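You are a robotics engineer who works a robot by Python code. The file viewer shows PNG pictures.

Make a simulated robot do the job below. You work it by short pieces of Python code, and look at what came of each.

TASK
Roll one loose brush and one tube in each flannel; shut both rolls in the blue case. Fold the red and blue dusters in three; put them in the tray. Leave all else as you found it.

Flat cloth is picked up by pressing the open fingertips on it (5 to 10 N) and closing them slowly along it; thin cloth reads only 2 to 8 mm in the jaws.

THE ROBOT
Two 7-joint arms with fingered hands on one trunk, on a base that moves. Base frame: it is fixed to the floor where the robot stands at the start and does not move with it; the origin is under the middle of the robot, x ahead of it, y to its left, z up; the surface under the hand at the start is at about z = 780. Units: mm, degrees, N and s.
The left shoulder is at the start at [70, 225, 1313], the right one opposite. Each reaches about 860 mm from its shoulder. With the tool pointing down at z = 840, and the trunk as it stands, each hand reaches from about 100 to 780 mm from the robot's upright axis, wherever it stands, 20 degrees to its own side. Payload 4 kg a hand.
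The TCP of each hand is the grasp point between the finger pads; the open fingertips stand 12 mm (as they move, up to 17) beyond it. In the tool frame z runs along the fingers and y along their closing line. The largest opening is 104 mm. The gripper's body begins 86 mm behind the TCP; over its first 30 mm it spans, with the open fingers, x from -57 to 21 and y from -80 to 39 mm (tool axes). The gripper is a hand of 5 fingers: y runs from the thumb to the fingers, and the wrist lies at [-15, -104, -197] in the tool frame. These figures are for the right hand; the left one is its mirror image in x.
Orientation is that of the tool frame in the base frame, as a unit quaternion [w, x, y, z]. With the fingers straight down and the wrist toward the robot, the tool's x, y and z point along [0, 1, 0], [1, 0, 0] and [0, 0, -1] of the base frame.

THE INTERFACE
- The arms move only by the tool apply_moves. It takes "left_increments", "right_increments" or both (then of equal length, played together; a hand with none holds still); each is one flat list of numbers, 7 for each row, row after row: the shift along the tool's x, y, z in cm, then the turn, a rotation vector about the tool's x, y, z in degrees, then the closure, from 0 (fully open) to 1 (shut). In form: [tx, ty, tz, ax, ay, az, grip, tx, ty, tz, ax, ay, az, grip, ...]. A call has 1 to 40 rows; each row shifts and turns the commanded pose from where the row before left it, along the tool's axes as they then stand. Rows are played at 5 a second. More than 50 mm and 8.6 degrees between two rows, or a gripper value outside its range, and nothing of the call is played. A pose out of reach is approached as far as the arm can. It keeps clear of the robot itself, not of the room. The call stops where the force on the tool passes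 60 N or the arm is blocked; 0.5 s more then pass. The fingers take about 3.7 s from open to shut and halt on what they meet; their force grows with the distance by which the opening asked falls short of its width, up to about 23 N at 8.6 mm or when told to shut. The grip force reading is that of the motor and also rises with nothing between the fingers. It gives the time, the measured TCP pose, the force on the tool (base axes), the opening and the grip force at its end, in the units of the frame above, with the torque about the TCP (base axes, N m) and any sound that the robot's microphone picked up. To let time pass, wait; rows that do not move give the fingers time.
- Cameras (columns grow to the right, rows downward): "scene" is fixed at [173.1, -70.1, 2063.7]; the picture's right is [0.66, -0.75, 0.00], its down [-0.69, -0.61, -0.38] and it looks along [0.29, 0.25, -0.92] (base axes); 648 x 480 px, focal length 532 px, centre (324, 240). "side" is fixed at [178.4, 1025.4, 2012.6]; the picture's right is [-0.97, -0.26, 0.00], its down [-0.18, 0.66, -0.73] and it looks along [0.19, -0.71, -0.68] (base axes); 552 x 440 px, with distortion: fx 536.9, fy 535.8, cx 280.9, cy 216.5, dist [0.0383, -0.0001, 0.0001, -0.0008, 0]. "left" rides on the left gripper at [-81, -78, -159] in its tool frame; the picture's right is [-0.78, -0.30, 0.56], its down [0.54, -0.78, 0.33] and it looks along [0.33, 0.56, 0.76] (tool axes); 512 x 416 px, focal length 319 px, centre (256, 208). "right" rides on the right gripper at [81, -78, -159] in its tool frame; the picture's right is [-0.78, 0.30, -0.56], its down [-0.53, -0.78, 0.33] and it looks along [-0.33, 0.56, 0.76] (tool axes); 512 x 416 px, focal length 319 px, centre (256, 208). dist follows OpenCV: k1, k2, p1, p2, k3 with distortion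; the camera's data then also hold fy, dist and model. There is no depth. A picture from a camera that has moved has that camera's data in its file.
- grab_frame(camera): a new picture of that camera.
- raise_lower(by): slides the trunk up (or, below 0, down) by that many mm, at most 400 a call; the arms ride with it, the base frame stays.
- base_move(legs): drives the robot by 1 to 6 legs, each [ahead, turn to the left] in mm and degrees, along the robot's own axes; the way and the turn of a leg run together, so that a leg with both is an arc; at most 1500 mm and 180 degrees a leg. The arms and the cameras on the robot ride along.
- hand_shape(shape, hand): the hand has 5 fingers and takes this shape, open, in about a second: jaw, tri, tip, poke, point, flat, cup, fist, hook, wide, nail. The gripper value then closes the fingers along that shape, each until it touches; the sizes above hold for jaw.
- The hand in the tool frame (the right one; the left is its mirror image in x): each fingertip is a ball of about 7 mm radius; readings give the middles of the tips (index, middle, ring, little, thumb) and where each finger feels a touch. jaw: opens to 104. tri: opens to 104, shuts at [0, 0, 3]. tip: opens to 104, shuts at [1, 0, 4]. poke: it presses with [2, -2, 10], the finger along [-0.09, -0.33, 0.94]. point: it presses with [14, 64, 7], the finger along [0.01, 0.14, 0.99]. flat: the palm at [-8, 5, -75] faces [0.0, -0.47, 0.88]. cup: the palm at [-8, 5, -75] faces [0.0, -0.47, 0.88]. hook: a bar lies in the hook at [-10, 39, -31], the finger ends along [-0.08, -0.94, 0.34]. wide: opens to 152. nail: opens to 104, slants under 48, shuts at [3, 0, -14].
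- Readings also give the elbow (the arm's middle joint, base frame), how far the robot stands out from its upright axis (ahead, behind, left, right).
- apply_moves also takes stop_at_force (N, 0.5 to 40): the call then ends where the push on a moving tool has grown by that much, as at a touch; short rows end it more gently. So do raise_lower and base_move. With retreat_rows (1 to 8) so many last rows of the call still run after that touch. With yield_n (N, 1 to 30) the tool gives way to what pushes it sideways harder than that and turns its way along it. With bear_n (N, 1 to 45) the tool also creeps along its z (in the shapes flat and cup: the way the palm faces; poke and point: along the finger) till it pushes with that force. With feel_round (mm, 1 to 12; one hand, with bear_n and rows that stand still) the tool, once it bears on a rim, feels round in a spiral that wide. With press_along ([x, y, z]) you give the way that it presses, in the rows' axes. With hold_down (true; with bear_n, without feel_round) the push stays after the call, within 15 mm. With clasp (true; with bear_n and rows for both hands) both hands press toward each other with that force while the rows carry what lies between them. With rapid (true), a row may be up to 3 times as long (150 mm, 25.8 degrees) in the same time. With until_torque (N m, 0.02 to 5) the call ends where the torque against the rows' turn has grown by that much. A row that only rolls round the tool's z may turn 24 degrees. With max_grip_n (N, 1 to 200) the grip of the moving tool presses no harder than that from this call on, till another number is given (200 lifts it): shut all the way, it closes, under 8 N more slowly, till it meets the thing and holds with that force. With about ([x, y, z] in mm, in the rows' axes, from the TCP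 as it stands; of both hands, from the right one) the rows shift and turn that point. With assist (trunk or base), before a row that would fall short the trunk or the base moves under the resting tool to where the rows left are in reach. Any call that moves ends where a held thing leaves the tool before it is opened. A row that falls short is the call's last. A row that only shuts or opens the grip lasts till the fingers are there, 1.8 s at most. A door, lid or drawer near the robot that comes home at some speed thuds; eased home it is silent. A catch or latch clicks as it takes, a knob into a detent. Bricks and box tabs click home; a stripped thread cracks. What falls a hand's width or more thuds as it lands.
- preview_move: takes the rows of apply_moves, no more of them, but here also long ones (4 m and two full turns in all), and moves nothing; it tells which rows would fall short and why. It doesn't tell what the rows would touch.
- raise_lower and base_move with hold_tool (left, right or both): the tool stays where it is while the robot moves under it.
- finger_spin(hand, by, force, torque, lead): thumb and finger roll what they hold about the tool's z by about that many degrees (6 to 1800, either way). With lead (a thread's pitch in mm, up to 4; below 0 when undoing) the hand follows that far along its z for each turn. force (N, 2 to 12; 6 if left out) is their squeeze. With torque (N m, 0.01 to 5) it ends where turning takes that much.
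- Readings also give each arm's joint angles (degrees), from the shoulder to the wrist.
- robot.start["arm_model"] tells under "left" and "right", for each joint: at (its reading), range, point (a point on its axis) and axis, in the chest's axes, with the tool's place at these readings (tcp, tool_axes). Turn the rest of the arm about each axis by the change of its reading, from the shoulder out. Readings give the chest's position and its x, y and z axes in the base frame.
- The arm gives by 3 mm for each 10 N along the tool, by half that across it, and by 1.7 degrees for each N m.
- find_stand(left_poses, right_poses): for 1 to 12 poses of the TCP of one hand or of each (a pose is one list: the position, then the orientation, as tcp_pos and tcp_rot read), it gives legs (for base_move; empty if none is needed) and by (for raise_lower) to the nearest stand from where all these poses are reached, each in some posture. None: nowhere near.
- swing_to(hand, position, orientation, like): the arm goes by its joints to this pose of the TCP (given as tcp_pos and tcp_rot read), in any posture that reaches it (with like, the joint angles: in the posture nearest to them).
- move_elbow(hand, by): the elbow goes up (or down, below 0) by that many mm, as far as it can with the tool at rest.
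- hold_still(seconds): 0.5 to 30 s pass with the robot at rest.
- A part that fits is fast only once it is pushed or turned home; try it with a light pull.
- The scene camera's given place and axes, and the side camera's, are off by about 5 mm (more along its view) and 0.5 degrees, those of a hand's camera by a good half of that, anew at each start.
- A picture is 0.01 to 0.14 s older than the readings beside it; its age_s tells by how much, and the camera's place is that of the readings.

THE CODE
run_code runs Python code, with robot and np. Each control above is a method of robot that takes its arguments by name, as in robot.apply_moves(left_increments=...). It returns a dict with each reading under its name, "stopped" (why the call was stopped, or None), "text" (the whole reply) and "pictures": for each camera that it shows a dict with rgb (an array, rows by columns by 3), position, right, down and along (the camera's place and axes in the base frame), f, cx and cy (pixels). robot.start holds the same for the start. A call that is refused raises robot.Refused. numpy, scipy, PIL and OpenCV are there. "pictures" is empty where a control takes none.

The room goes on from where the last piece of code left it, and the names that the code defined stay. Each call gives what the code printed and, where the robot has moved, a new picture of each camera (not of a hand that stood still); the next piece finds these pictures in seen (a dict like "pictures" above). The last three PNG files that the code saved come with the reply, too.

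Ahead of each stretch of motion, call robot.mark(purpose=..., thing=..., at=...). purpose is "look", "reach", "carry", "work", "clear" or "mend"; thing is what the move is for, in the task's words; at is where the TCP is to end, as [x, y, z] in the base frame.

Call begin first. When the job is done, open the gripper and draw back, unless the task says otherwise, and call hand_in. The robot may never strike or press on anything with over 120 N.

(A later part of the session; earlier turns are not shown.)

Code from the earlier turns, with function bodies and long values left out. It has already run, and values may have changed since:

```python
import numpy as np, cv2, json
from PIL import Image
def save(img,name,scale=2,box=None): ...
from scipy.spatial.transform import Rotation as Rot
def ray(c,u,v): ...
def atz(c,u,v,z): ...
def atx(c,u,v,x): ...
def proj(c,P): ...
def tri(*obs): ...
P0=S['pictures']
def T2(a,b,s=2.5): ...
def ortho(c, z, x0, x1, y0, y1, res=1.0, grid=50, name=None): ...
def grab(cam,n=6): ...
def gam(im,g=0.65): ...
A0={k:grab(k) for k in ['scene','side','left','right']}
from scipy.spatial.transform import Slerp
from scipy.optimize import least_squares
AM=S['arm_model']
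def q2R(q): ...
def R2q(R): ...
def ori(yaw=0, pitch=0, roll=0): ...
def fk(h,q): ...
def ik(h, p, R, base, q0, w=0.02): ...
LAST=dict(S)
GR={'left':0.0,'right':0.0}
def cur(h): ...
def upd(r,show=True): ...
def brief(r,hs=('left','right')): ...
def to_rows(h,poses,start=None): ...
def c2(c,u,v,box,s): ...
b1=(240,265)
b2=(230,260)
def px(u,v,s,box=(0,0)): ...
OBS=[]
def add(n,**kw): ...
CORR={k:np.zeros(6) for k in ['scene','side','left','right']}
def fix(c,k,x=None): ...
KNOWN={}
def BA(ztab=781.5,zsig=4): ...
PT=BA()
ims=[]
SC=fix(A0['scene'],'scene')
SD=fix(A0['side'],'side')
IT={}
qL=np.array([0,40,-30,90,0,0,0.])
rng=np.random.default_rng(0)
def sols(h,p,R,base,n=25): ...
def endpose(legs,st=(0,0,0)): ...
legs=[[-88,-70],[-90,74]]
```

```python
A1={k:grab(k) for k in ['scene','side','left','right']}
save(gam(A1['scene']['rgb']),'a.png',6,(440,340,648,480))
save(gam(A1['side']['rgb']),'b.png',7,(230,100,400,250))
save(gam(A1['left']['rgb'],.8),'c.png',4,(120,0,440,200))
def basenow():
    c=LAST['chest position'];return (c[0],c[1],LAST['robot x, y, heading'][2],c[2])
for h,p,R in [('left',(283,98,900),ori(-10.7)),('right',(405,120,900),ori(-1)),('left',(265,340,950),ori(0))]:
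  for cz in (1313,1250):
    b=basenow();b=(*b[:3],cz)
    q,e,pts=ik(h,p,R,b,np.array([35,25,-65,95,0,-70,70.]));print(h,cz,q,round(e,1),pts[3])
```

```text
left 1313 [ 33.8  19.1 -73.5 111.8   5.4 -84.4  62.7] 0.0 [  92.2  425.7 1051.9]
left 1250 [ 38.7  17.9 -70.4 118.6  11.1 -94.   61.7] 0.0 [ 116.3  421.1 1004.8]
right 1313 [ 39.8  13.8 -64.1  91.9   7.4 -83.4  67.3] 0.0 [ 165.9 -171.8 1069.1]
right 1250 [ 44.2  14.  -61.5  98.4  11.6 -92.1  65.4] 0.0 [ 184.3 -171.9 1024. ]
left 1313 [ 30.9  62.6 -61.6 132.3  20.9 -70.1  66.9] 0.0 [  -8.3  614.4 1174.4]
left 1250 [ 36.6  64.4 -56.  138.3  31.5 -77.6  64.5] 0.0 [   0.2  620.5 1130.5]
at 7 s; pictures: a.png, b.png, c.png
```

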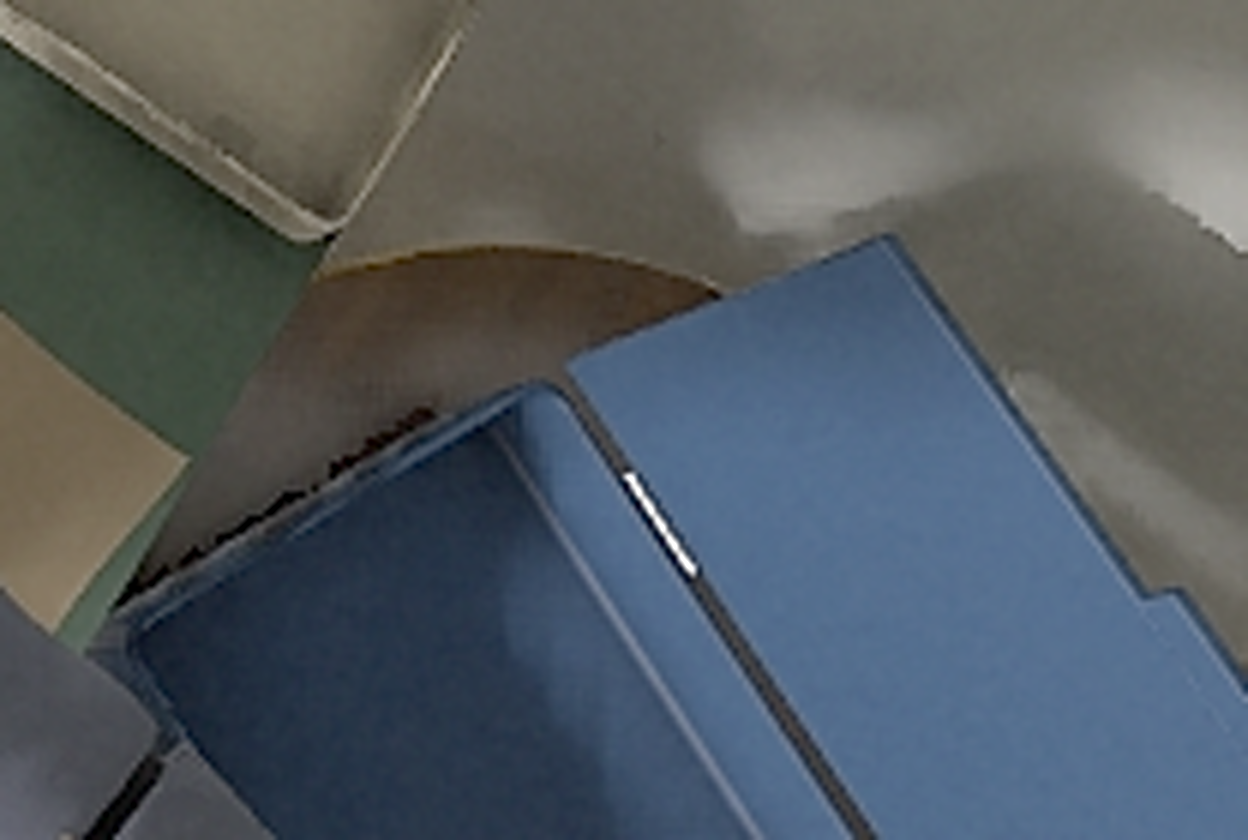

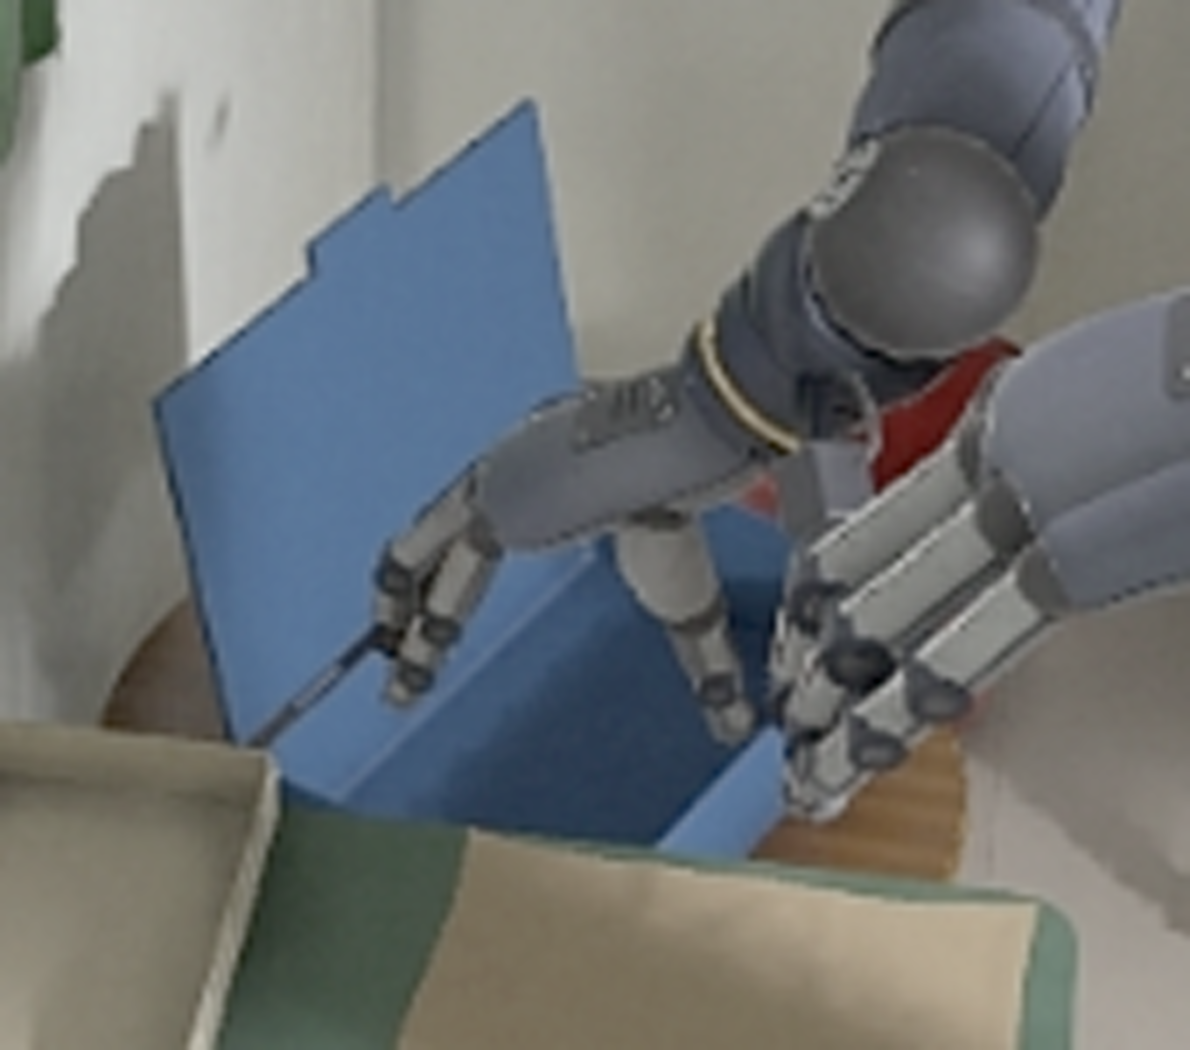

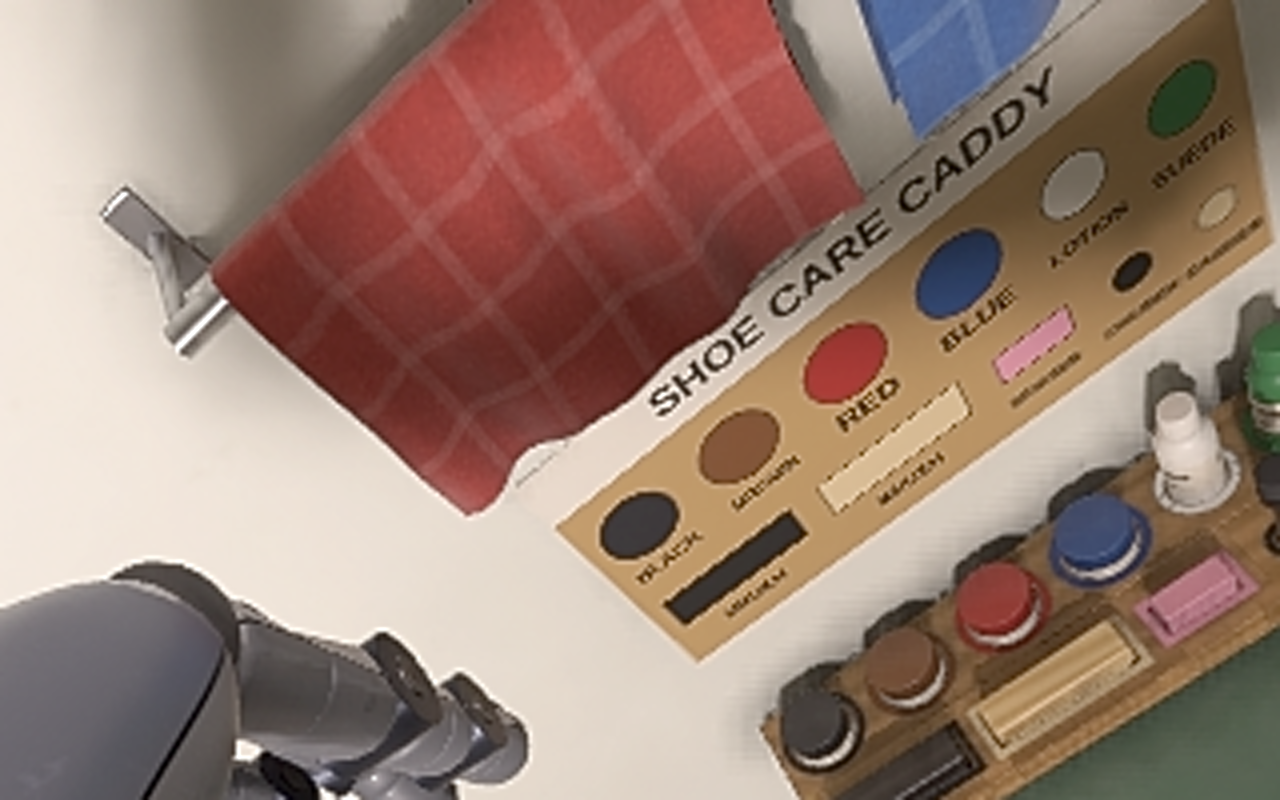

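```python
def w2(h,q,b=None):
    b=b or basenow();B=Rot.from_euler('z',b[2],degrees=True);o=np.array([b[0],b[1],b[3]])
    p,R,pts=fk(h,q);return B.apply(p)+o,B*R,B.apply(pts)+o
q0=np.array(LAST['right_joint angles']);q1=ik('right',(405,120,900),ori(-1),basenow(),np.array([45,20,-75,95,10,-75,75.]))[0];print(q1)
for s in np.linspace(0,1,11):
    p,R,pts=w2('right',q0+(q1-q0)*s);print(round(s,1),p,R.apply([0,0,1]),pts[3])
q0=np.array(LAST['left_joint angles']);q1=ik('left',(265,330,980),ori(-5),basenow(),np.array([35,35,-65,110,5,-70,65.]))[0];print(q1)
for s in np.linspace(0,1,11):
    p,R,pts=w2('left',q0+(q1-q0)*s);print(round(s,1),p,R.apply([0,0,1]),pts[3])
rows=to_rows('right',[((405,120,900),ori(-1),0)])
print(robot.preview_move(right_increments=rows)['text'])
rows=to_rows('left',[((265,330,980),ori(-5),0)])
print(robot.preview_move(left_increments=rows)['text'])
```

```text
[ 46.8  16.5 -73.5  91.8  13.5 -81.9  75. ]
0.0 [ 367.5   29.1 1131.5] [-0.  0. -1.] [ 224.4 -299.1 1363.2]
0.1 [ 317.6  116.8 1114.6] [-0.3  0.4 -0.9] [ 234.5 -287.6 1339.5]
0.2 [ 280.8  193.1 1138.5] [-0.4  0.8 -0.5] [ 241.9 -276.  1314.2]
0.3 [ 276.4  248.1 1185.7] [-0.3  0.9  0. ] [ 246.5 -264.3 1287.6]
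0.4 [ 309.2  276.1 1230.1] [0.  0.9 0.4] [ 248.  -252.6 1260.1]
0.5 [ 368.7  277.5 1247.7] [0.5 0.7 0.5] [ 246.5 -241.  1232. ]
0.6 [ 433.8  257.6 1225.1] [0.9 0.5 0.2] [ 241.7 -229.4 1203.8]
0.7 [ 481.6  224.7 1163.5] [ 1.   0.2 -0.2] [ 233.6 -217.9 1175.8]
0.8 [ 495.5  187.1 1075.9] [ 0.8  0.  -0.6] [ 222.4 -206.5 1148.5]
0.9 [468.8 151.1 981.6] [ 0.4 -0.  -0.9] [ 208.1 -195.1 1122.2]
1.0 [405. 120. 900.] [ 0.  0. -1.] [ 190.9 -183.9 1097.3]
[ 34.7  63.6 -60.3 135.1  27.2 -70.8  61.7]
0.0 [ 179.7  401.7 1474.4] [-0. -0. -1.] [-131.3  581.3 1514.9]
0.1 [ 207.2  459.4 1432.3] [-0. -0. -1.] [-130.1  603.3 1483.4]
0.2 [ 228.   505.7 1379.6] [-0. -0. -1.] [-126.   621.8 1449.7]
0.3 [ 243.7  537.2 1319.6] [-0. -0. -1.] [-119.1  636.4 1414.6]
0.4 [ 255.9  552.4 1256.3] [-0.1 -0.  -1. ] [-109.2  646.7 1378.7]
0.5 [ 265.7  550.5 1193.2] [-0.1 -0.  -1. ] [ -96.6  652.7 1342.7]
0.6 [ 273.2  532.2 1133.8] [-0.1  0.  -1. ] [ -81.4  654.3 1307.4]
0.7 [ 278.2  498.8 1080.9] [-0.1  0.  -1. ] [ -64.   651.4 1273.4]
0.8 [ 279.7  452.2 1036.7] [-0.1  0.  -1. ] [ -44.6  644.1 1241.4]
0.9 [ 275.9  394.9 1002.7] [-0.  0. -1.] [ -23.8  632.8 1211.9]
1.0 [265. 330. 980.] [ 0.  0. -1.] [  -2.   617.6 1185.4]
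every row is in reach
right fingertips at the last pose, as now bent (base frame): [[463.0, 125.0, 897.0], [464.0, 108.0, 896.0], [464.0, 91.0, 900.0], [461.0, 76.0, 919.0], [346.0, 121.0, 898.0]]
left hand would fall short: row 1 (row 1: joint 4 at its end (1 is at the shoulder); short by 250.0 mm and 4.0 degrees; another posture of the arm reaches the last pose; with assist the robot looks for a place from which the rows are in reach)
left fingertips at the last pose, as now bent (base frame): [[322.0, 319.0, 977.0], [325.0, 336.0, 976.0], [327.0, 353.0, 980.0], [326.0, 368.0, 999.0], [206.0, 335.0, 978.0]]
at 7 s; pictures: scene, side
```

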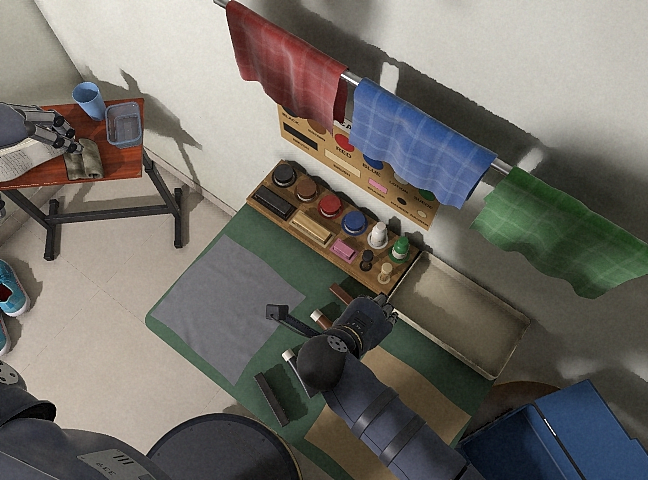

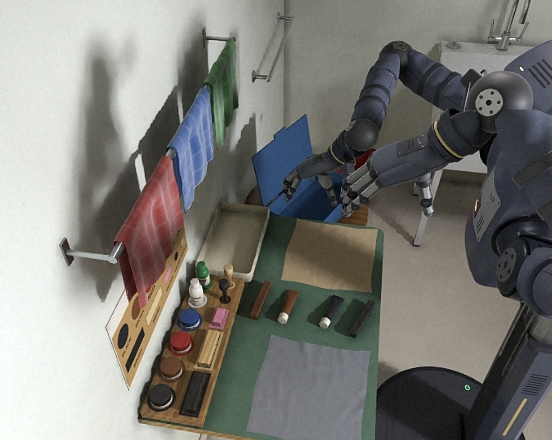

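```python
def pv(L=None,R=None):
    kw={}
    if L: kw['left_increments']=to_rows('left',L)
    if R: kw['right_increments']=to_rows('right',R)
    r=robot.preview_move(**kw);print('\n'.join(l for l in r['text'].split('\n') if 'fingertips at' not in l));return r
ch=[((405,120,900),ori(-1),0),((405,120,795),ori(-1),0),((296,-120,830),ori(3),0),((482,90,800),ori(-2),0),((324,-150,800),ori(3),0),
((215,-225,790),ori(10),0),((330,-220,850),ori(10,-30),0),((440,-215,790),ori(10),0),((270,-225,830),ori(10,20),0)]
pv(R=ch)
ch=[((175,245,900),ori(15),0),((175,245,790),ori(15),0),((290,250,850),ori(15,-30),0),((400,255,790),ori(15),0),((230,245,830),ori(15,20),0)]
pv(R=ch);
```

```text
right hand would fall short: row 3, 4, 5, 6, 7 (row 3: joint 3, 5 at its end (1 is at the shoulder); short by 101.0 mm and 2.0 degrees; another posture of the arm reaches the last pose; with assist the robot looks for a place from which the rows are in reach)
every row is in reach
at 7 s; pictures: scene, side
```

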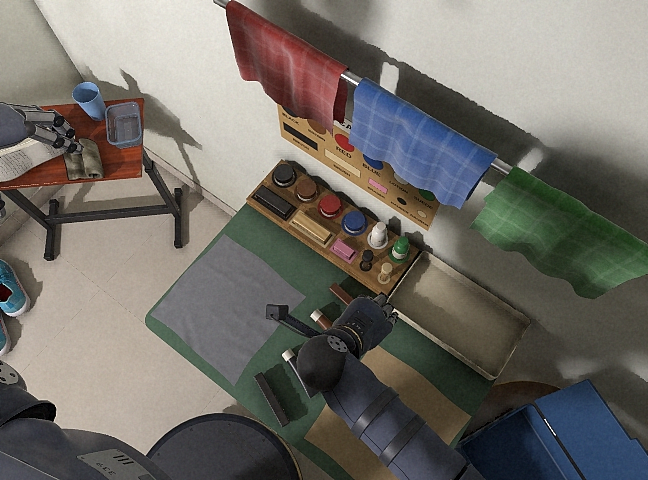

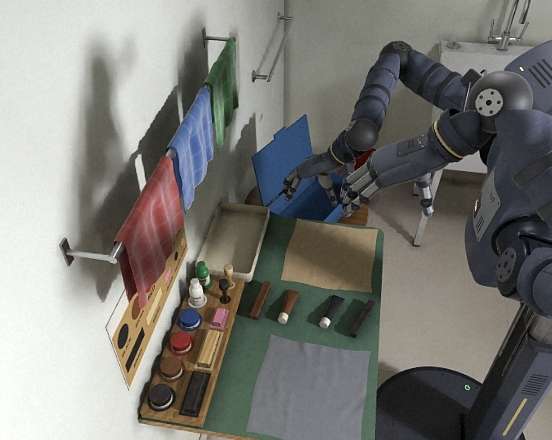

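```python
tp=[400,118,910]
q1=ik('right',tp,ori(-1.2),basenow(),np.array([45,20,-75,95,10,-75,75.]))[0]
robot.mark(purpose='reach',thing='brown tube',at=[405,120,795])
try:
    r=upd(robot.swing_to(hand='right',position=tp,orientation=R2q(ori(-1.2)),like=[float(a) for a in q1]))
except robot.Refused as e: print('refused',e)
```

```text
t: 12.7
left_tcp_pos: [180.2, 401.8, 1474.3]
left_tcp_rot: [0.001, 0.681, 0.732, -0.002]
left_wrist_force: [-0.7, 2.0, 0.6]
left_wrist_torque: [-0.29, 0.06, -0.17]
left_finger_gap: 103.5
left_gripper_force: 0.0
left_shape: jaw
left_fingertips: [[-6.2, 57.7, 3.0], [11.2, 59.0, 5.4], [27.8, 59.9, -0.2], [42.8, 56.9, -19.0], [-0.2, -59.2, 2.0]]
left_joint angles: [13.0, 125.7, 41.3, 109.9, 124.4, -89.6, 40.0]
left_elbow: [-131.0, 581.0, 1515.0]
right_tcp_pos: [400.5, 118.3, 909.3]
right_tcp_rot: [0.0, 0.715, 0.699, 0.001]
right_wrist_force: [0.4, -1.1, 1.5]
right_wrist_torque: [0.15, 0.12, 0.23]
right_finger_gap: 103.8
right_gripper_force: 0.0
right_shape: jaw
right_fingertips: [[6.6, 57.6, 3.2], [-10.8, 59.4, 4.1], [-27.6, 58.3, -0.4], [-42.8, 56.5, -19.0], [0.3, -59.2, 2.2]]
right_joint angles: [44.7, 16.4, -70.3, 94.2, 11.8, -84.4, 73.0]
right_elbow: [184.0, -184.0, 1090.0]
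trunk travel left (down, up): [-808.0, 132.0]
robot x, y, heading: [-140.7, 91.5, 3.9]
stands out: [610.0, 270.0, 570.0, 370.0]
chest position: [-136.7, 94.5, 1313.4]
chest axes: [[0.9977, 0.0677, -0.0001], [-0.0677, 0.9977, -0.0001], [0.0001, 0.0001, 1.0]]
at 13 s; pictures: scene, right, side
```

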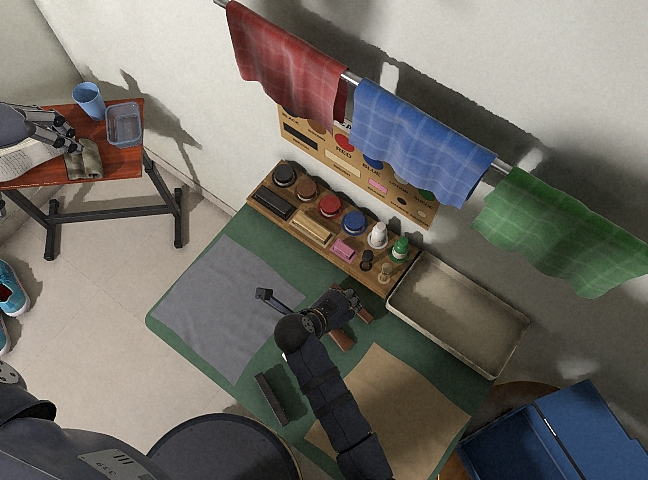

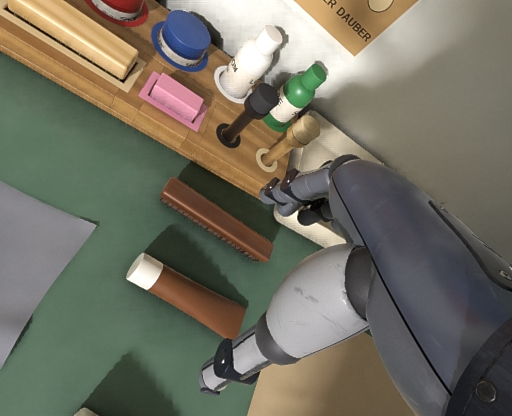

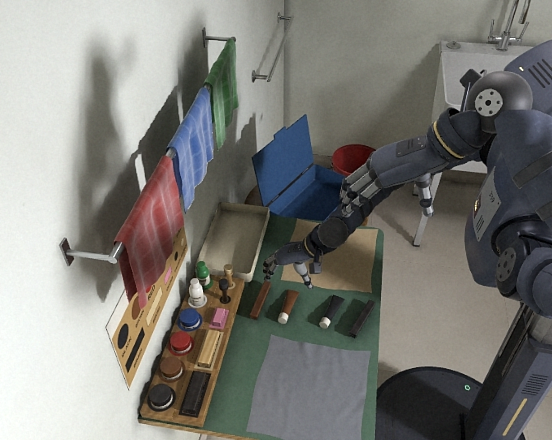

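```python
def mark_pts(c,pts,s=3,box=None,g=0.8,name=None,col=(255,0,0)):
    im=gam(c['rgb'],g)
    b=box or (0,0,im.shape[1],im.shape[0])
    im=cv2.resize(im[b[1]:b[3],b[0]:b[2]],None,fx=s,fy=s,interpolation=cv2.INTER_CUBIC)
    if len(pts):
      for u,v in proj(c,pts):
        if abs(u)<5000 and abs(v)<5000: cv2.circle(im,(int((u-b[0]+.5)*s),int((v-b[1]+.5)*s)),3,col,-1)
    if name: Image.fromarray(im).save(name)
    return im
def cam(k,n=3): return fix(grab(k,n),k)
mark_pts(cam('right'),list(IT.values())+[PT['T_gfr']],4,(60,130,330,400),name='a.png')

def smooth_path(start,wps,v=35,w=7.0,dg=0.06,rnd=0.35,n=None):
    """start=(p,R,g); wps list of (p,R,g). Returns poses, eased, corners rounded."""
    K=[start]+[(np.array(p,float),R,g) for p,R,g in wps]
    d=[max(np.linalg.norm(b[0]-a[0])/v,np.degrees((a[1].inv()*b[1]).magnitude())/w,abs(b[2]-a[2])/dg,1e-3) for a,b in zip(K,K[1:])]
    T=np.r_[0,np.cumsum(d)]
    N=n or int(np.ceil(T[-1]+1.5))
    u=np.arange(1,N+1)/N
    a=min(.45,1.5/N)
    s=np.where(u<a,u*u/(2*a),np.where(u>1-a,1-a-(1-u)**2/(2*a),u-a/2))/(1-a)*T[-1]
    R0=K[0][1]
    Pp=np.array([k[0] for k in K]);G=np.array([k[2] for k in K]);sl=Slerp(T,Rot.concatenate([k[1] for k in K]))
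    out=[]
    for t in s:
        t=min(t,T[-1]);hw=min(rnd*3,t,T[-1]-t);ts=t+np.linspace(-hw,hw,7);ts=np.clip(ts,0,T[-1])
        p=np.array([np.interp(ts,T,Pp[:,i]).mean() for i in range(3)])
        out.append((p,sl(t),float(np.interp(t,T,G))))
    return out
CMD={}
def startof(h):
    p,R=cur(h)
    if h in CMD and np.linalg.norm(CMD[h][0]-p)<6 and np.degrees((CMD[h][1].inv()*R).magnitude())<2: return CMD[h]
    return p,R
def play(L=None,R=None,show=False,**kw):
    D={h:list(x) for h,x in (('left',L),('right',R)) if x}
    n=max(len(x) for x in D.values())
    for h in D: D[h]+= [D[h][-1]]*(n-len(D[h]))
    for i in range(0,n,40):
        a={h+'_increments':to_rows(h,D[h][i:i+40],startof(h)) for h in D}
        r=robot.apply_moves(**a,**kw);upd(r,show)
        for h in D:
            e=D[h][i:i+40][-1];GR[h]=e[2]
            if r['stopped'] or 'bear_n' in kw or 'yield_n' in kw: CMD.pop(h,None)
            else: CMD[h]=(np.array(e[0],float),e[1])
        if r['stopped']: break
    if not show:
        brief(r,list(D))
        for h in D: print('   err',h,cur(h)[0]-D[h][-1][0],round(np.degrees((cur(h)[1].inv()*D[h][-1][1]).magnitude()),1))
        ex=[l for l in r['text'].split('\n') if not any(l.startswith(k) for k in ('t:','left_tcp','right_tcp','left_wrist','right_wrist','left_finger_gap','right_finger_gap','left_gripper_f','right_gripper_f','left_shape','right_shape','left_fingertips','right_fingertips','left_joint','right_joint','left_elbow','right_elbow','trunk','robot x','stands','chest'))]
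        if ex: print('   ',ex)
    for h in D: TIPLOG.append((h,LAST[h+'_shape'],GR[h],LAST[h+'_finger_gap'],LAST[h+'_fingertips']))
    return r
TIPLOG=[]
def P(h,wps,**k): return smooth_path((*startof(h),GR[h]),wps,**k)
def tips(h):
    p,R=cur(h);return p+R.apply(np.array(LAST[h+'_fingertips']))
r=play(R=P('right',[((404.8,120,860),ori(-1.2),0.25),((404.8,120,815),ori(-1.2),0.5)],v=20),show=True)
print(tips('right'))
```

```text
t: 15.1
left_tcp_pos: [180.3, 401.9, 1474.3]
left_tcp_rot: [0.001, 0.681, 0.732, -0.002]
left_wrist_force: [-0.7, 2.2, 0.5]
left_wrist_torque: [-0.32, 0.05, -0.18]
left_finger_gap: 103.5
left_gripper_force: 0.1
left_shape: jaw
left_fingertips: [[-6.2, 57.7, 3.0], [11.2, 59.0, 5.4], [27.8, 59.9, -0.2], [42.8, 56.9, -19.0], [-0.2, -59.2, 2.0]]
left_joint angles: [13.0, 125.6, 41.3, 109.9, 124.3, -89.6, 40.0]
left_elbow: [-131.0, 581.0, 1515.0]
right_tcp_pos: [404.2, 120.2, 815.4]
right_tcp_rot: [0.001, 0.714, 0.7, -0.003]
right_wrist_force: [-0.8, 0.8, 1.0]
right_wrist_torque: [-0.23, -0.06, 0.15]
right_finger_gap: 49.3
right_gripper_force: 0.1
right_shape: jaw
right_fingertips: [[5.7, 31.2, 3.8], [-11.2, 33.3, 3.3], [-26.6, 34.4, -0.5], [-42.8, 35.9, -12.4], [-0.4, -30.4, 3.1]]
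right_joint angles: [39.9, 13.0, -73.9, 79.3, 6.1, -71.0, 75.8]
right_elbow: [165.0, -166.0, 1067.0]
right joints allow a turn about the tool's z of: [70.0, -60.0]
trunk travel left (down, up): [-808.0, 132.0]
robot x, y, heading: [-140.7, 91.5, 3.9]
stands out: [610.0, 270.0, 570.0, 350.0]
chest position: [-136.7, 94.6, 1313.8]
chest axes: [[0.9977, 0.0677, -0.0001], [-0.0677, 0.9977, -0.0002], [0.0001, 0.0002, 1.0]]
[[435.5 125.3 811.5]
 [437.3 108.3 812.1]
 [438.1  92.9 816. ]
 [439.3  76.8 827.9]
 [373.8 120.4 812.4]]
at 15 s; pictures: scene, right, side, a.png
```

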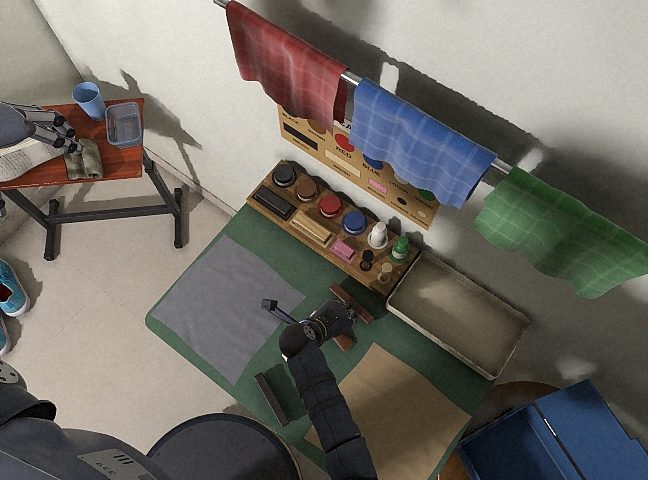

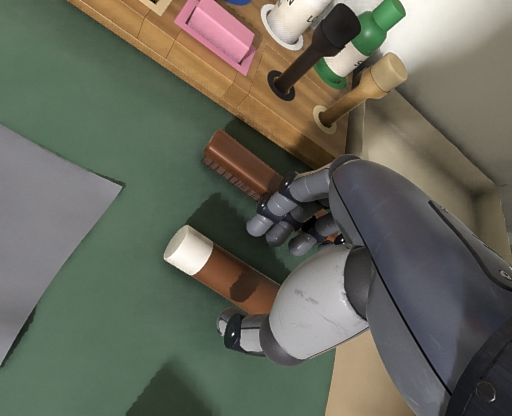

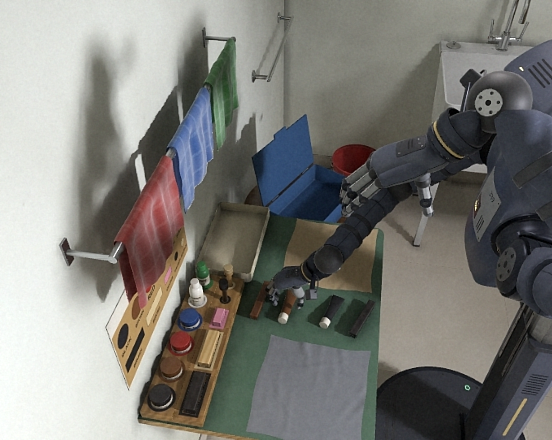

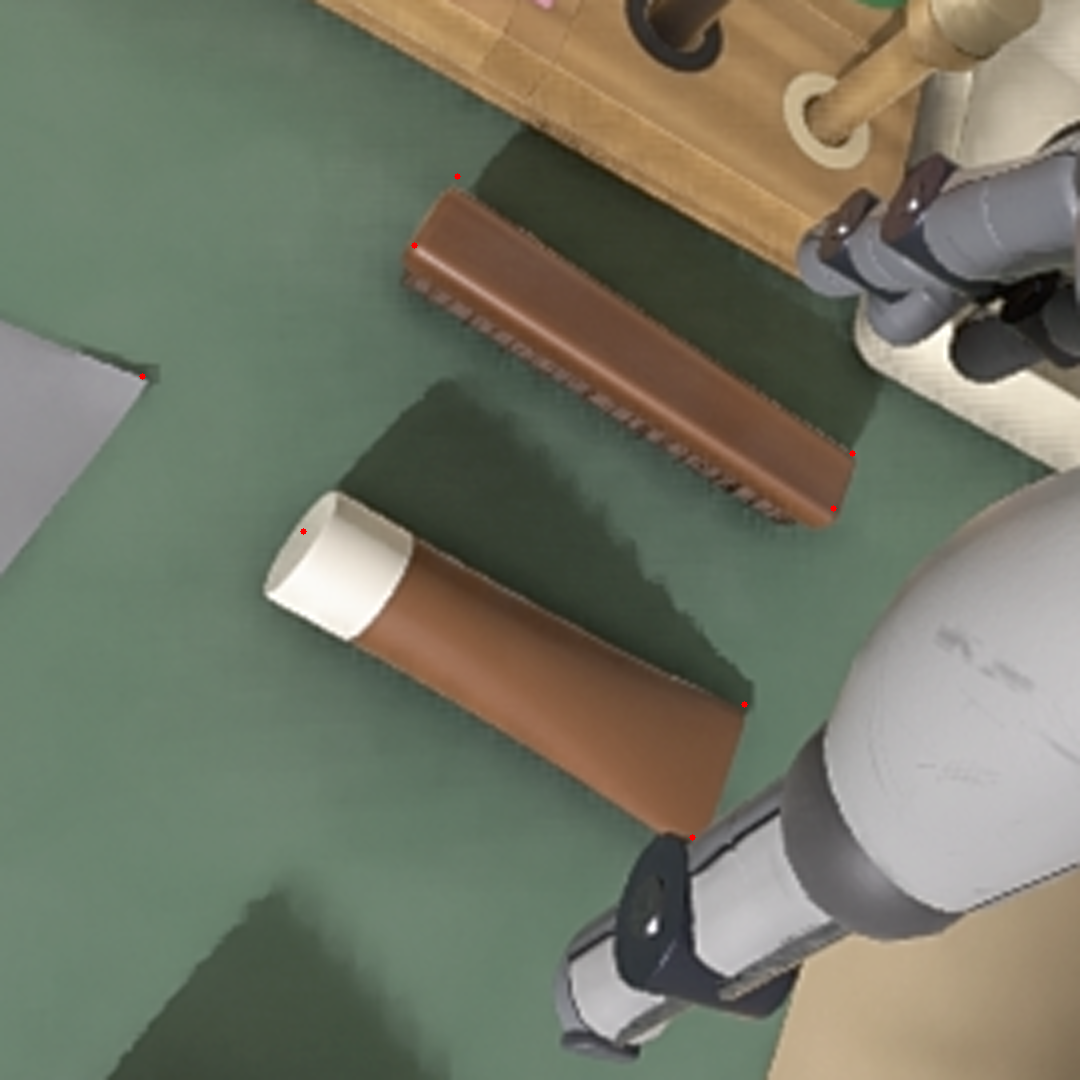

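```python
o=ori(-1.2)
r=play(R=[((404.6,120,805),o,.52),((404.6,120,797),o,.54),((404.6,120,792.5),o,.56)],stop_at_force=8)
p=startof('right')[0]
r=play(R=[(p,o,1.0),(p,o,1.0),(p,o,1.0)],max_grip_n=6,show=True)
```

```text
t 16.3 stopped None
  right [404.0, 120.1, 793.2] F [-0.2, -0.6, 0.8] gap 45.8 gf 0.0 q [38.6, 11.8, -74.3, 75.3, 4.5, -67.6, 76.5]
   err right [-0.6  0.1  0.7] 0.4
    ["right joints allow a turn about the tool's z of: [60.0, -60.0]"]
t: 18.1
left_tcp_pos: [180.3, 401.8, 1474.3]
left_tcp_rot: [0.001, 0.681, 0.732, -0.002]
left_wrist_force: [-0.7, 2.2, 0.5]
left_mean force: [-0.72, 2.08, 0.56]
left_wrist_torque: [-0.32, 0.04, -0.16]
left_finger_gap: 103.5
left_gripper_force: 0.1
left_shape: jaw
left_fingertips: [[-6.2, 57.7, 3.0], [11.2, 59.0, 5.4], [27.8, 59.9, -0.2], [42.8, 56.9, -19.0], [-0.2, -59.2, 2.0]]
left_joint angles: [13.0, 125.6, 41.3, 109.9, 124.4, -89.6, 40.0]
left_elbow: [-131.0, 581.0, 1515.0]
right_tcp_pos: [404.1, 119.7, 793.2]
right_tcp_rot: [0.001, 0.714, 0.7, -0.003]
right_wrist_force: [-0.3, -0.6, 0.6]
right_mean force: [-0.17, -0.71, 0.76]
right_wrist_torque: [0.1, -0.02, 0.17]
right_finger_gap: 23.8
right_gripper_force: 5.4
right_shape: jaw
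right_fingertips: [[6.1, 18.4, 3.8], [-11.9, 18.1, 3.9], [-28.0, 16.8, 0.3], [-42.9, 14.5, -11.7], [1.0, -22.3, 2.2]]
right_touch: [[5.8, 13.5, 2.7], [-11.1, 13.7, 3.0], [-27.1, 11.0, 1.8], -, [-0.3, -16.2, 2.5]]
right_joint angles: [38.6, 11.8, -74.3, 75.3, 4.5, -67.6, 76.5]
right_elbow: [159.0, -160.0, 1062.0]
right joints allow a turn about the tool's z of: [60.0, -60.0]
trunk travel left (down, up): [-808.0, 132.0]
robot x, y, heading: [-140.7, 91.5, 3.9]
stands out: [600.0, 270.0, 570.0, 350.0]
chest position: [-136.7, 94.6, 1313.8]
chest axes: [[0.9977, 0.0677, -0.0001], [-0.0677, 0.9977, -0.0001], [0.0001, 0.0001, 1.0]]
at 18 s; pictures: scene, right, side
```

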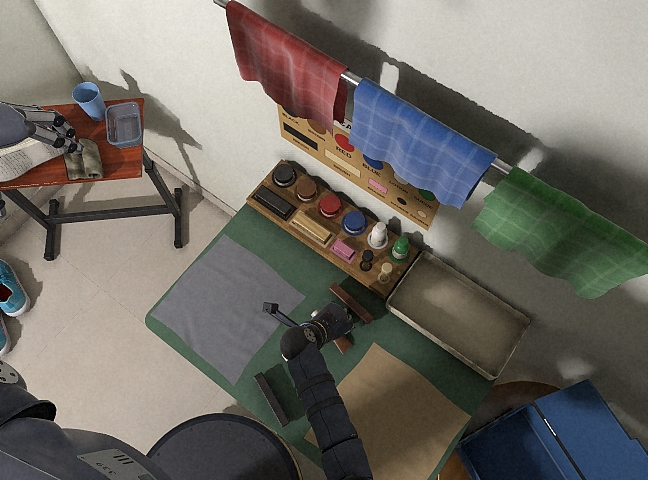

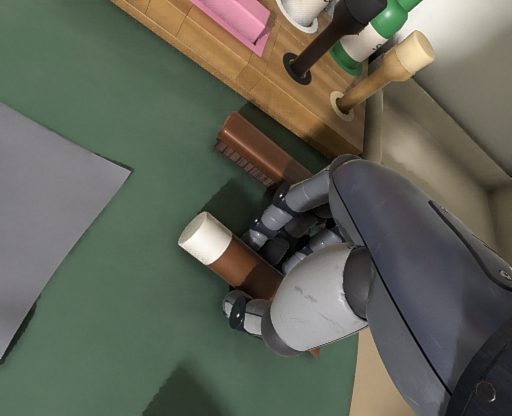

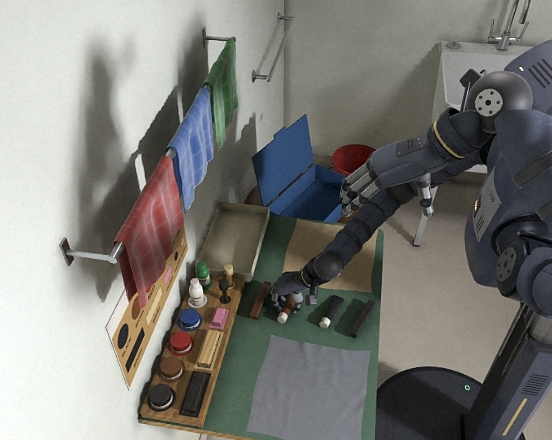

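```python
robot.mark(purpose='carry',thing='brown tube',at=[296,-116,796])
r=play(R=P('right',[((402,118,835),ori(-1),1),((310,-90,840),ori(3),1),((296,-116,812),ori(3.3),1)],v=30))
c=cam('right');mark_pts(c,[],4,(130,170,360,400),name='a.png')
ortho(cam('scene'),781,150,520,-320,60,0.4,name='o1.png');
```

```text
t 21.1 stopped None
  right [295.6, -116.7, 813.0] F [0.0, 1.6, 0.0] gap 24.1 gf 5.9 q [25.2, 56.9, -73.0, 112.5, 3.3, -55.3, 79.0]
   err right [-0.4 -0.7  1. ] 0.4
    ['right_touch: [[6.2, 12.1, 2.1], [-10.8, 13.6, 2.7], [-28.4, 11.9, 1.6], -, [-0.8, -16.5, 2.0]]', "right joints allow a turn about the tool's z of: [120.0, -50.0]"]
at 21 s; pictures: scene, right, side, a.png, o1.png
```

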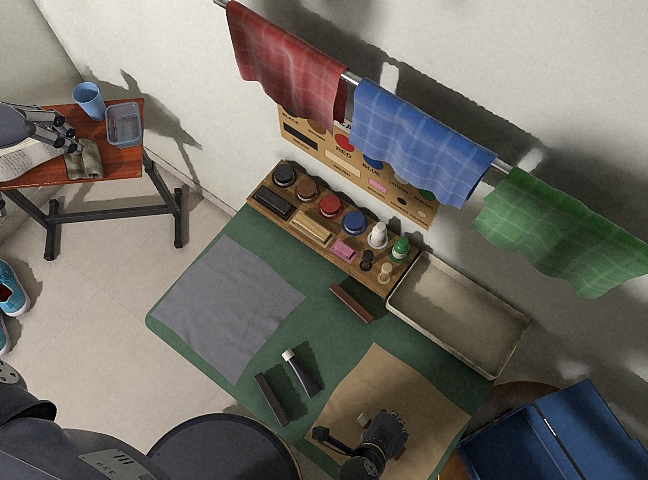

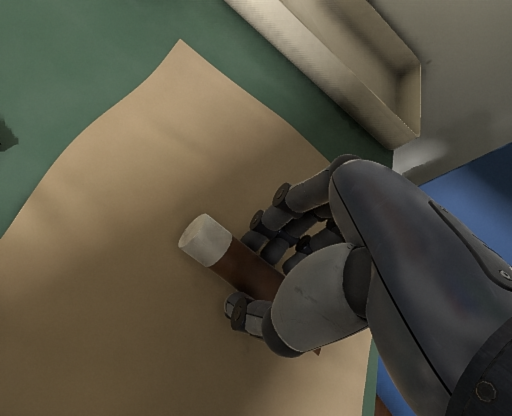

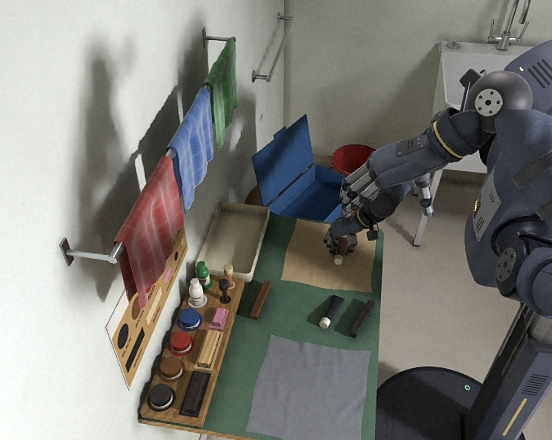

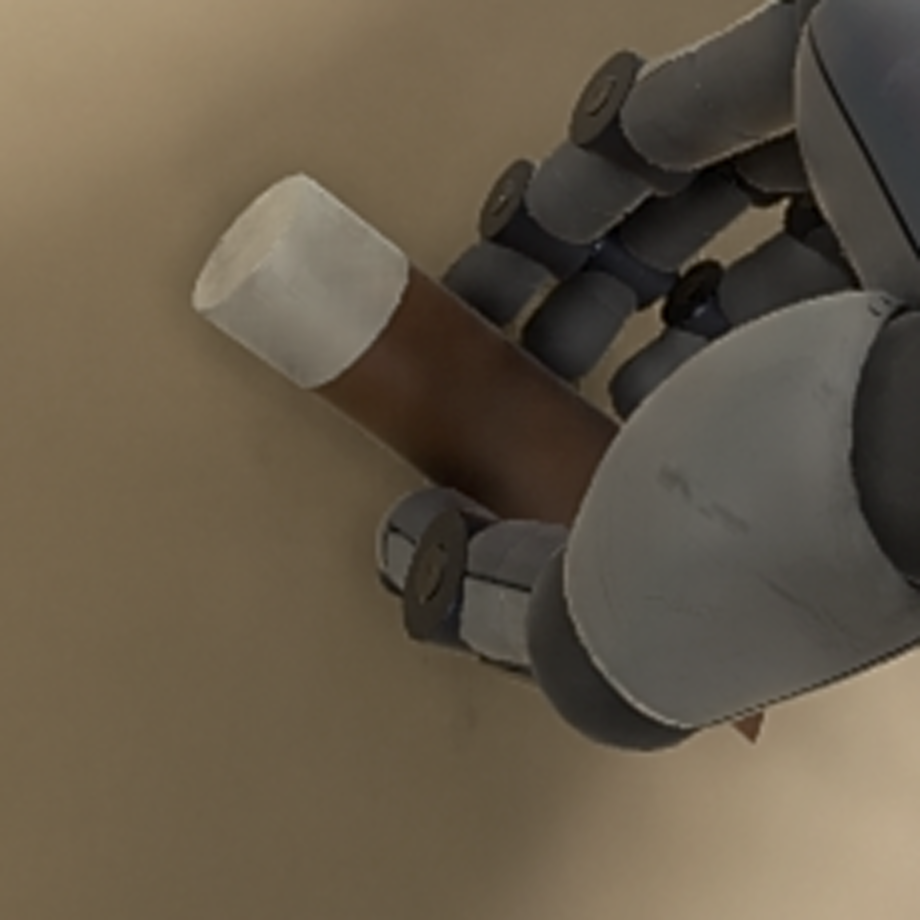

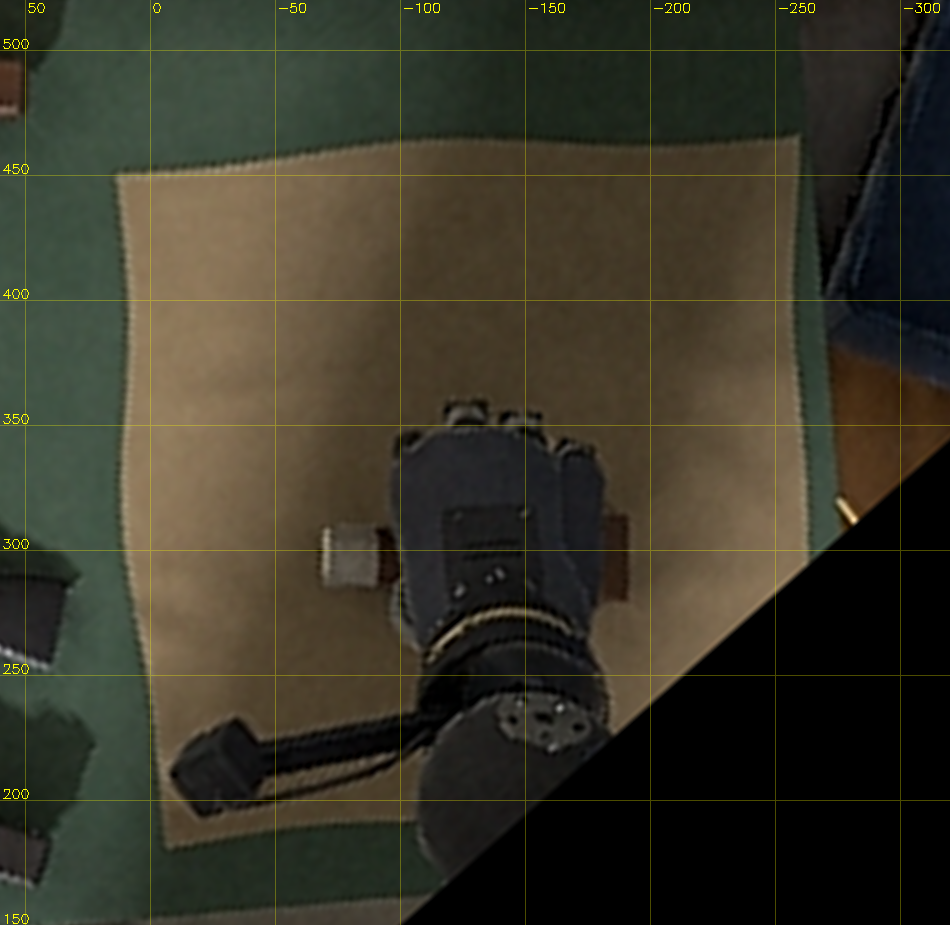

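```python
o=ori(4.3)
r=play(R=[((296.5,-115,804),o,1),((297,-114,798),o,1),((297,-114,795),o,1)],stop_at_force=6)
p=startof('right')[0]
robot.mark(purpose='clear',thing='brown tube',at=[300,-110,840])
r=play(R=[(p,o,.62)])
robot.mark(purpose='reach',thing='brown brush',at=[481.5,84,801])
r=play(R=P('right',[(p+[0,0,45],o,.6),((465,70,860),ori(-2),.58),((481.5,84,826),ori(-2.3),.58)],v=32))
ortho(cam('scene'),785,150,520,-320,220,0.5,name='o1.png');
```

```text
t 22.3 stopped None
  right [297.1, -114.5, 796.1] F [-0.1, 0.3, 0.2] gap 21.5 gf 6.0 q [24.3, 55.2, -73.2, 109.2, 1.8, -52.9, 79.0]
   err right [ 0.1 -0.5  1.1] 0.3
    ['right_touch: [[7.0, 12.0, 2.7], [-11.0, 12.6, 3.7], [-27.2, 10.8, 2.1], -, [-1.0, -15.9, 2.6]]', "right joints allow a turn about the tool's z of: [120.0, -50.0]"]
t 23.7 stopped None
  right [297.1, -114.6, 796.4] F [-0.2, 0.4, 0.6] gap 38.6 gf 0.1 q [24.3, 55.3, -73.2, 109.3, 1.8, -52.9, 78.9]
   err right [ 0.1 -0.6  1.4] 0.3
    ['left_mean force: [-0.65, 1.93, 0.56]', 'right_mean force: [-0.14, 0.34, 0.37]', "right joints allow a turn about the tool's z of: [120.0, -50.0]"]
t 26.5 stopped None
  right [481.1, 83.8, 826.5] F [-1.0, -0.4, 0.4] gap 42.3 gf 0.1 q [46.5, 13.4, -71.8, 67.6, 14.2, -62.1, 68.9]
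   err right [-0.4 -0.2  0.5] 0.4
    ["right joints allow a turn about the tool's z of: [60.0, -50.0]"]
at 26 s; pictures: scene, right, side, o1.png
```

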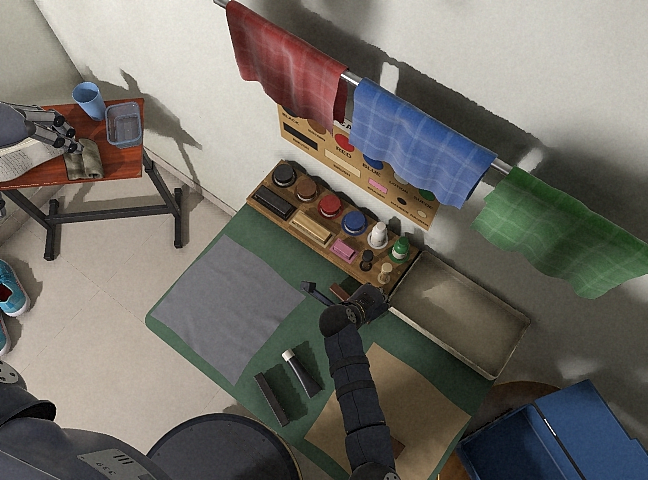

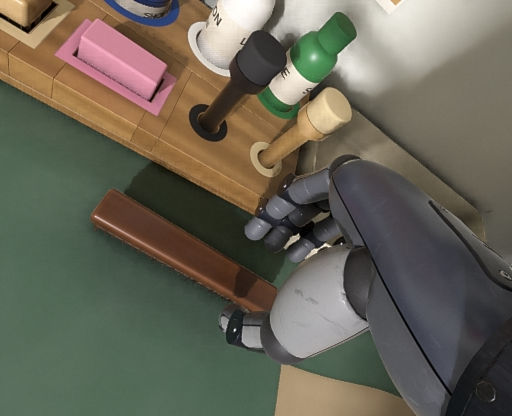

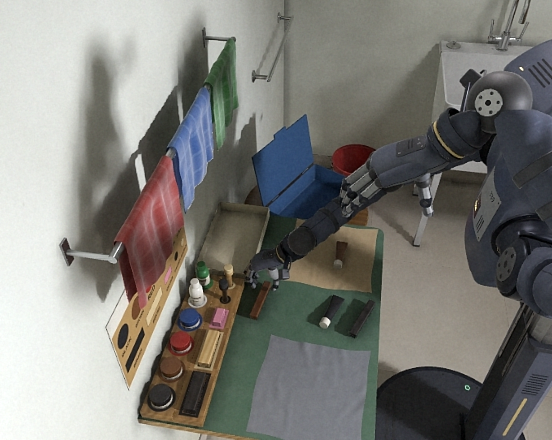

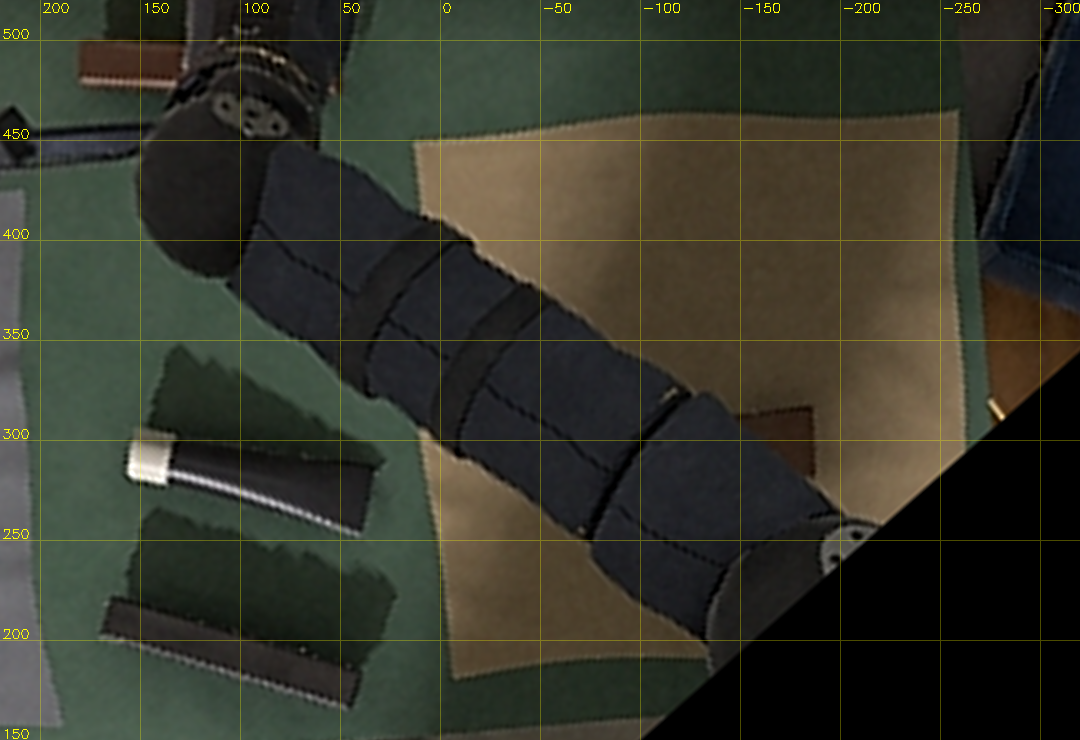

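```python
o=ori(-2.3)
r=play(R=[((481.5,84,815),o,.6),((481.5,84,806),o,.63),((481.5,84,800.5),o,.66)])
p=startof('right')[0]
r=play(R=[(p,o,1.0)]*2,max_grip_n=7)
robot.mark(purpose='carry',thing='brown brush',at=[326,-155,803])
r=play(R=P('right',[(p+[-3,-2,45],o,1),((345,-135,848),ori(3),1),((328,-155,818),ori(3.3),1)],v=30))
c=cam('right');mark_pts(c,[],4,(70,150,360,400),name='a.png')
ortho(cam('scene'),810,220,420,-260,0,0.25,name='o1.png');
```

```text
t 27.3 stopped None
  right [481.0, 84.4, 801.3] F [-0.2, -0.5, 0.5] gap 35.1 gf 0.0 q [45.1, 11.5, -72.1, 62.6, 12.4, -58.3, 69.4]
   err right [-0.5  0.4  0.8] 0.4
    ["right joints allow a turn about the tool's z of: [50.0, -50.0]"]
t 29.0 stopped None
  right [481.0, 84.2, 801.5] F [-0.1, -0.4, 0.5] gap 16.2 gf 7.0 q [45.1, 11.6, -72.1, 62.7, 12.4, -58.3, 69.5]
   err right [-0.5  0.2  1. ] 0.4
    ['left_mean force: [-1.11, 1.68, 0.67]', 'right_mean force: [-0.17, -0.4, 0.66]', 'right_touch: [[6.1, 9.9, 3.9], [-11.1, 10.1, 4.2], [-27.8, 7.7, -1.0], -, [0.2, -12.4, 2.5]]', "right joints allow a turn about the tool's z of: [50.0, -50.0]"]
t 32.0 stopped None
  right [327.5, -156.0, 818.9] F [0.0, 1.7, 0.9] gap 15.7 gf 7.0 q [26.5, 60.2, -69.8, 107.9, 9.7, -48.0, 73.8]
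   err right [-0.5 -1.   0.9] 0.2
    ['right_touch: [[6.6, 10.1, 4.2], [-11.3, 9.2, 3.7], [-28.0, 9.0, -0.3], -, [-0.2, -12.4, 3.0]]', "right joints allow a turn about the tool's z of: [130.0, -40.0]"]
at 32 s; pictures: scene, right, side, a.png, o1.png
```

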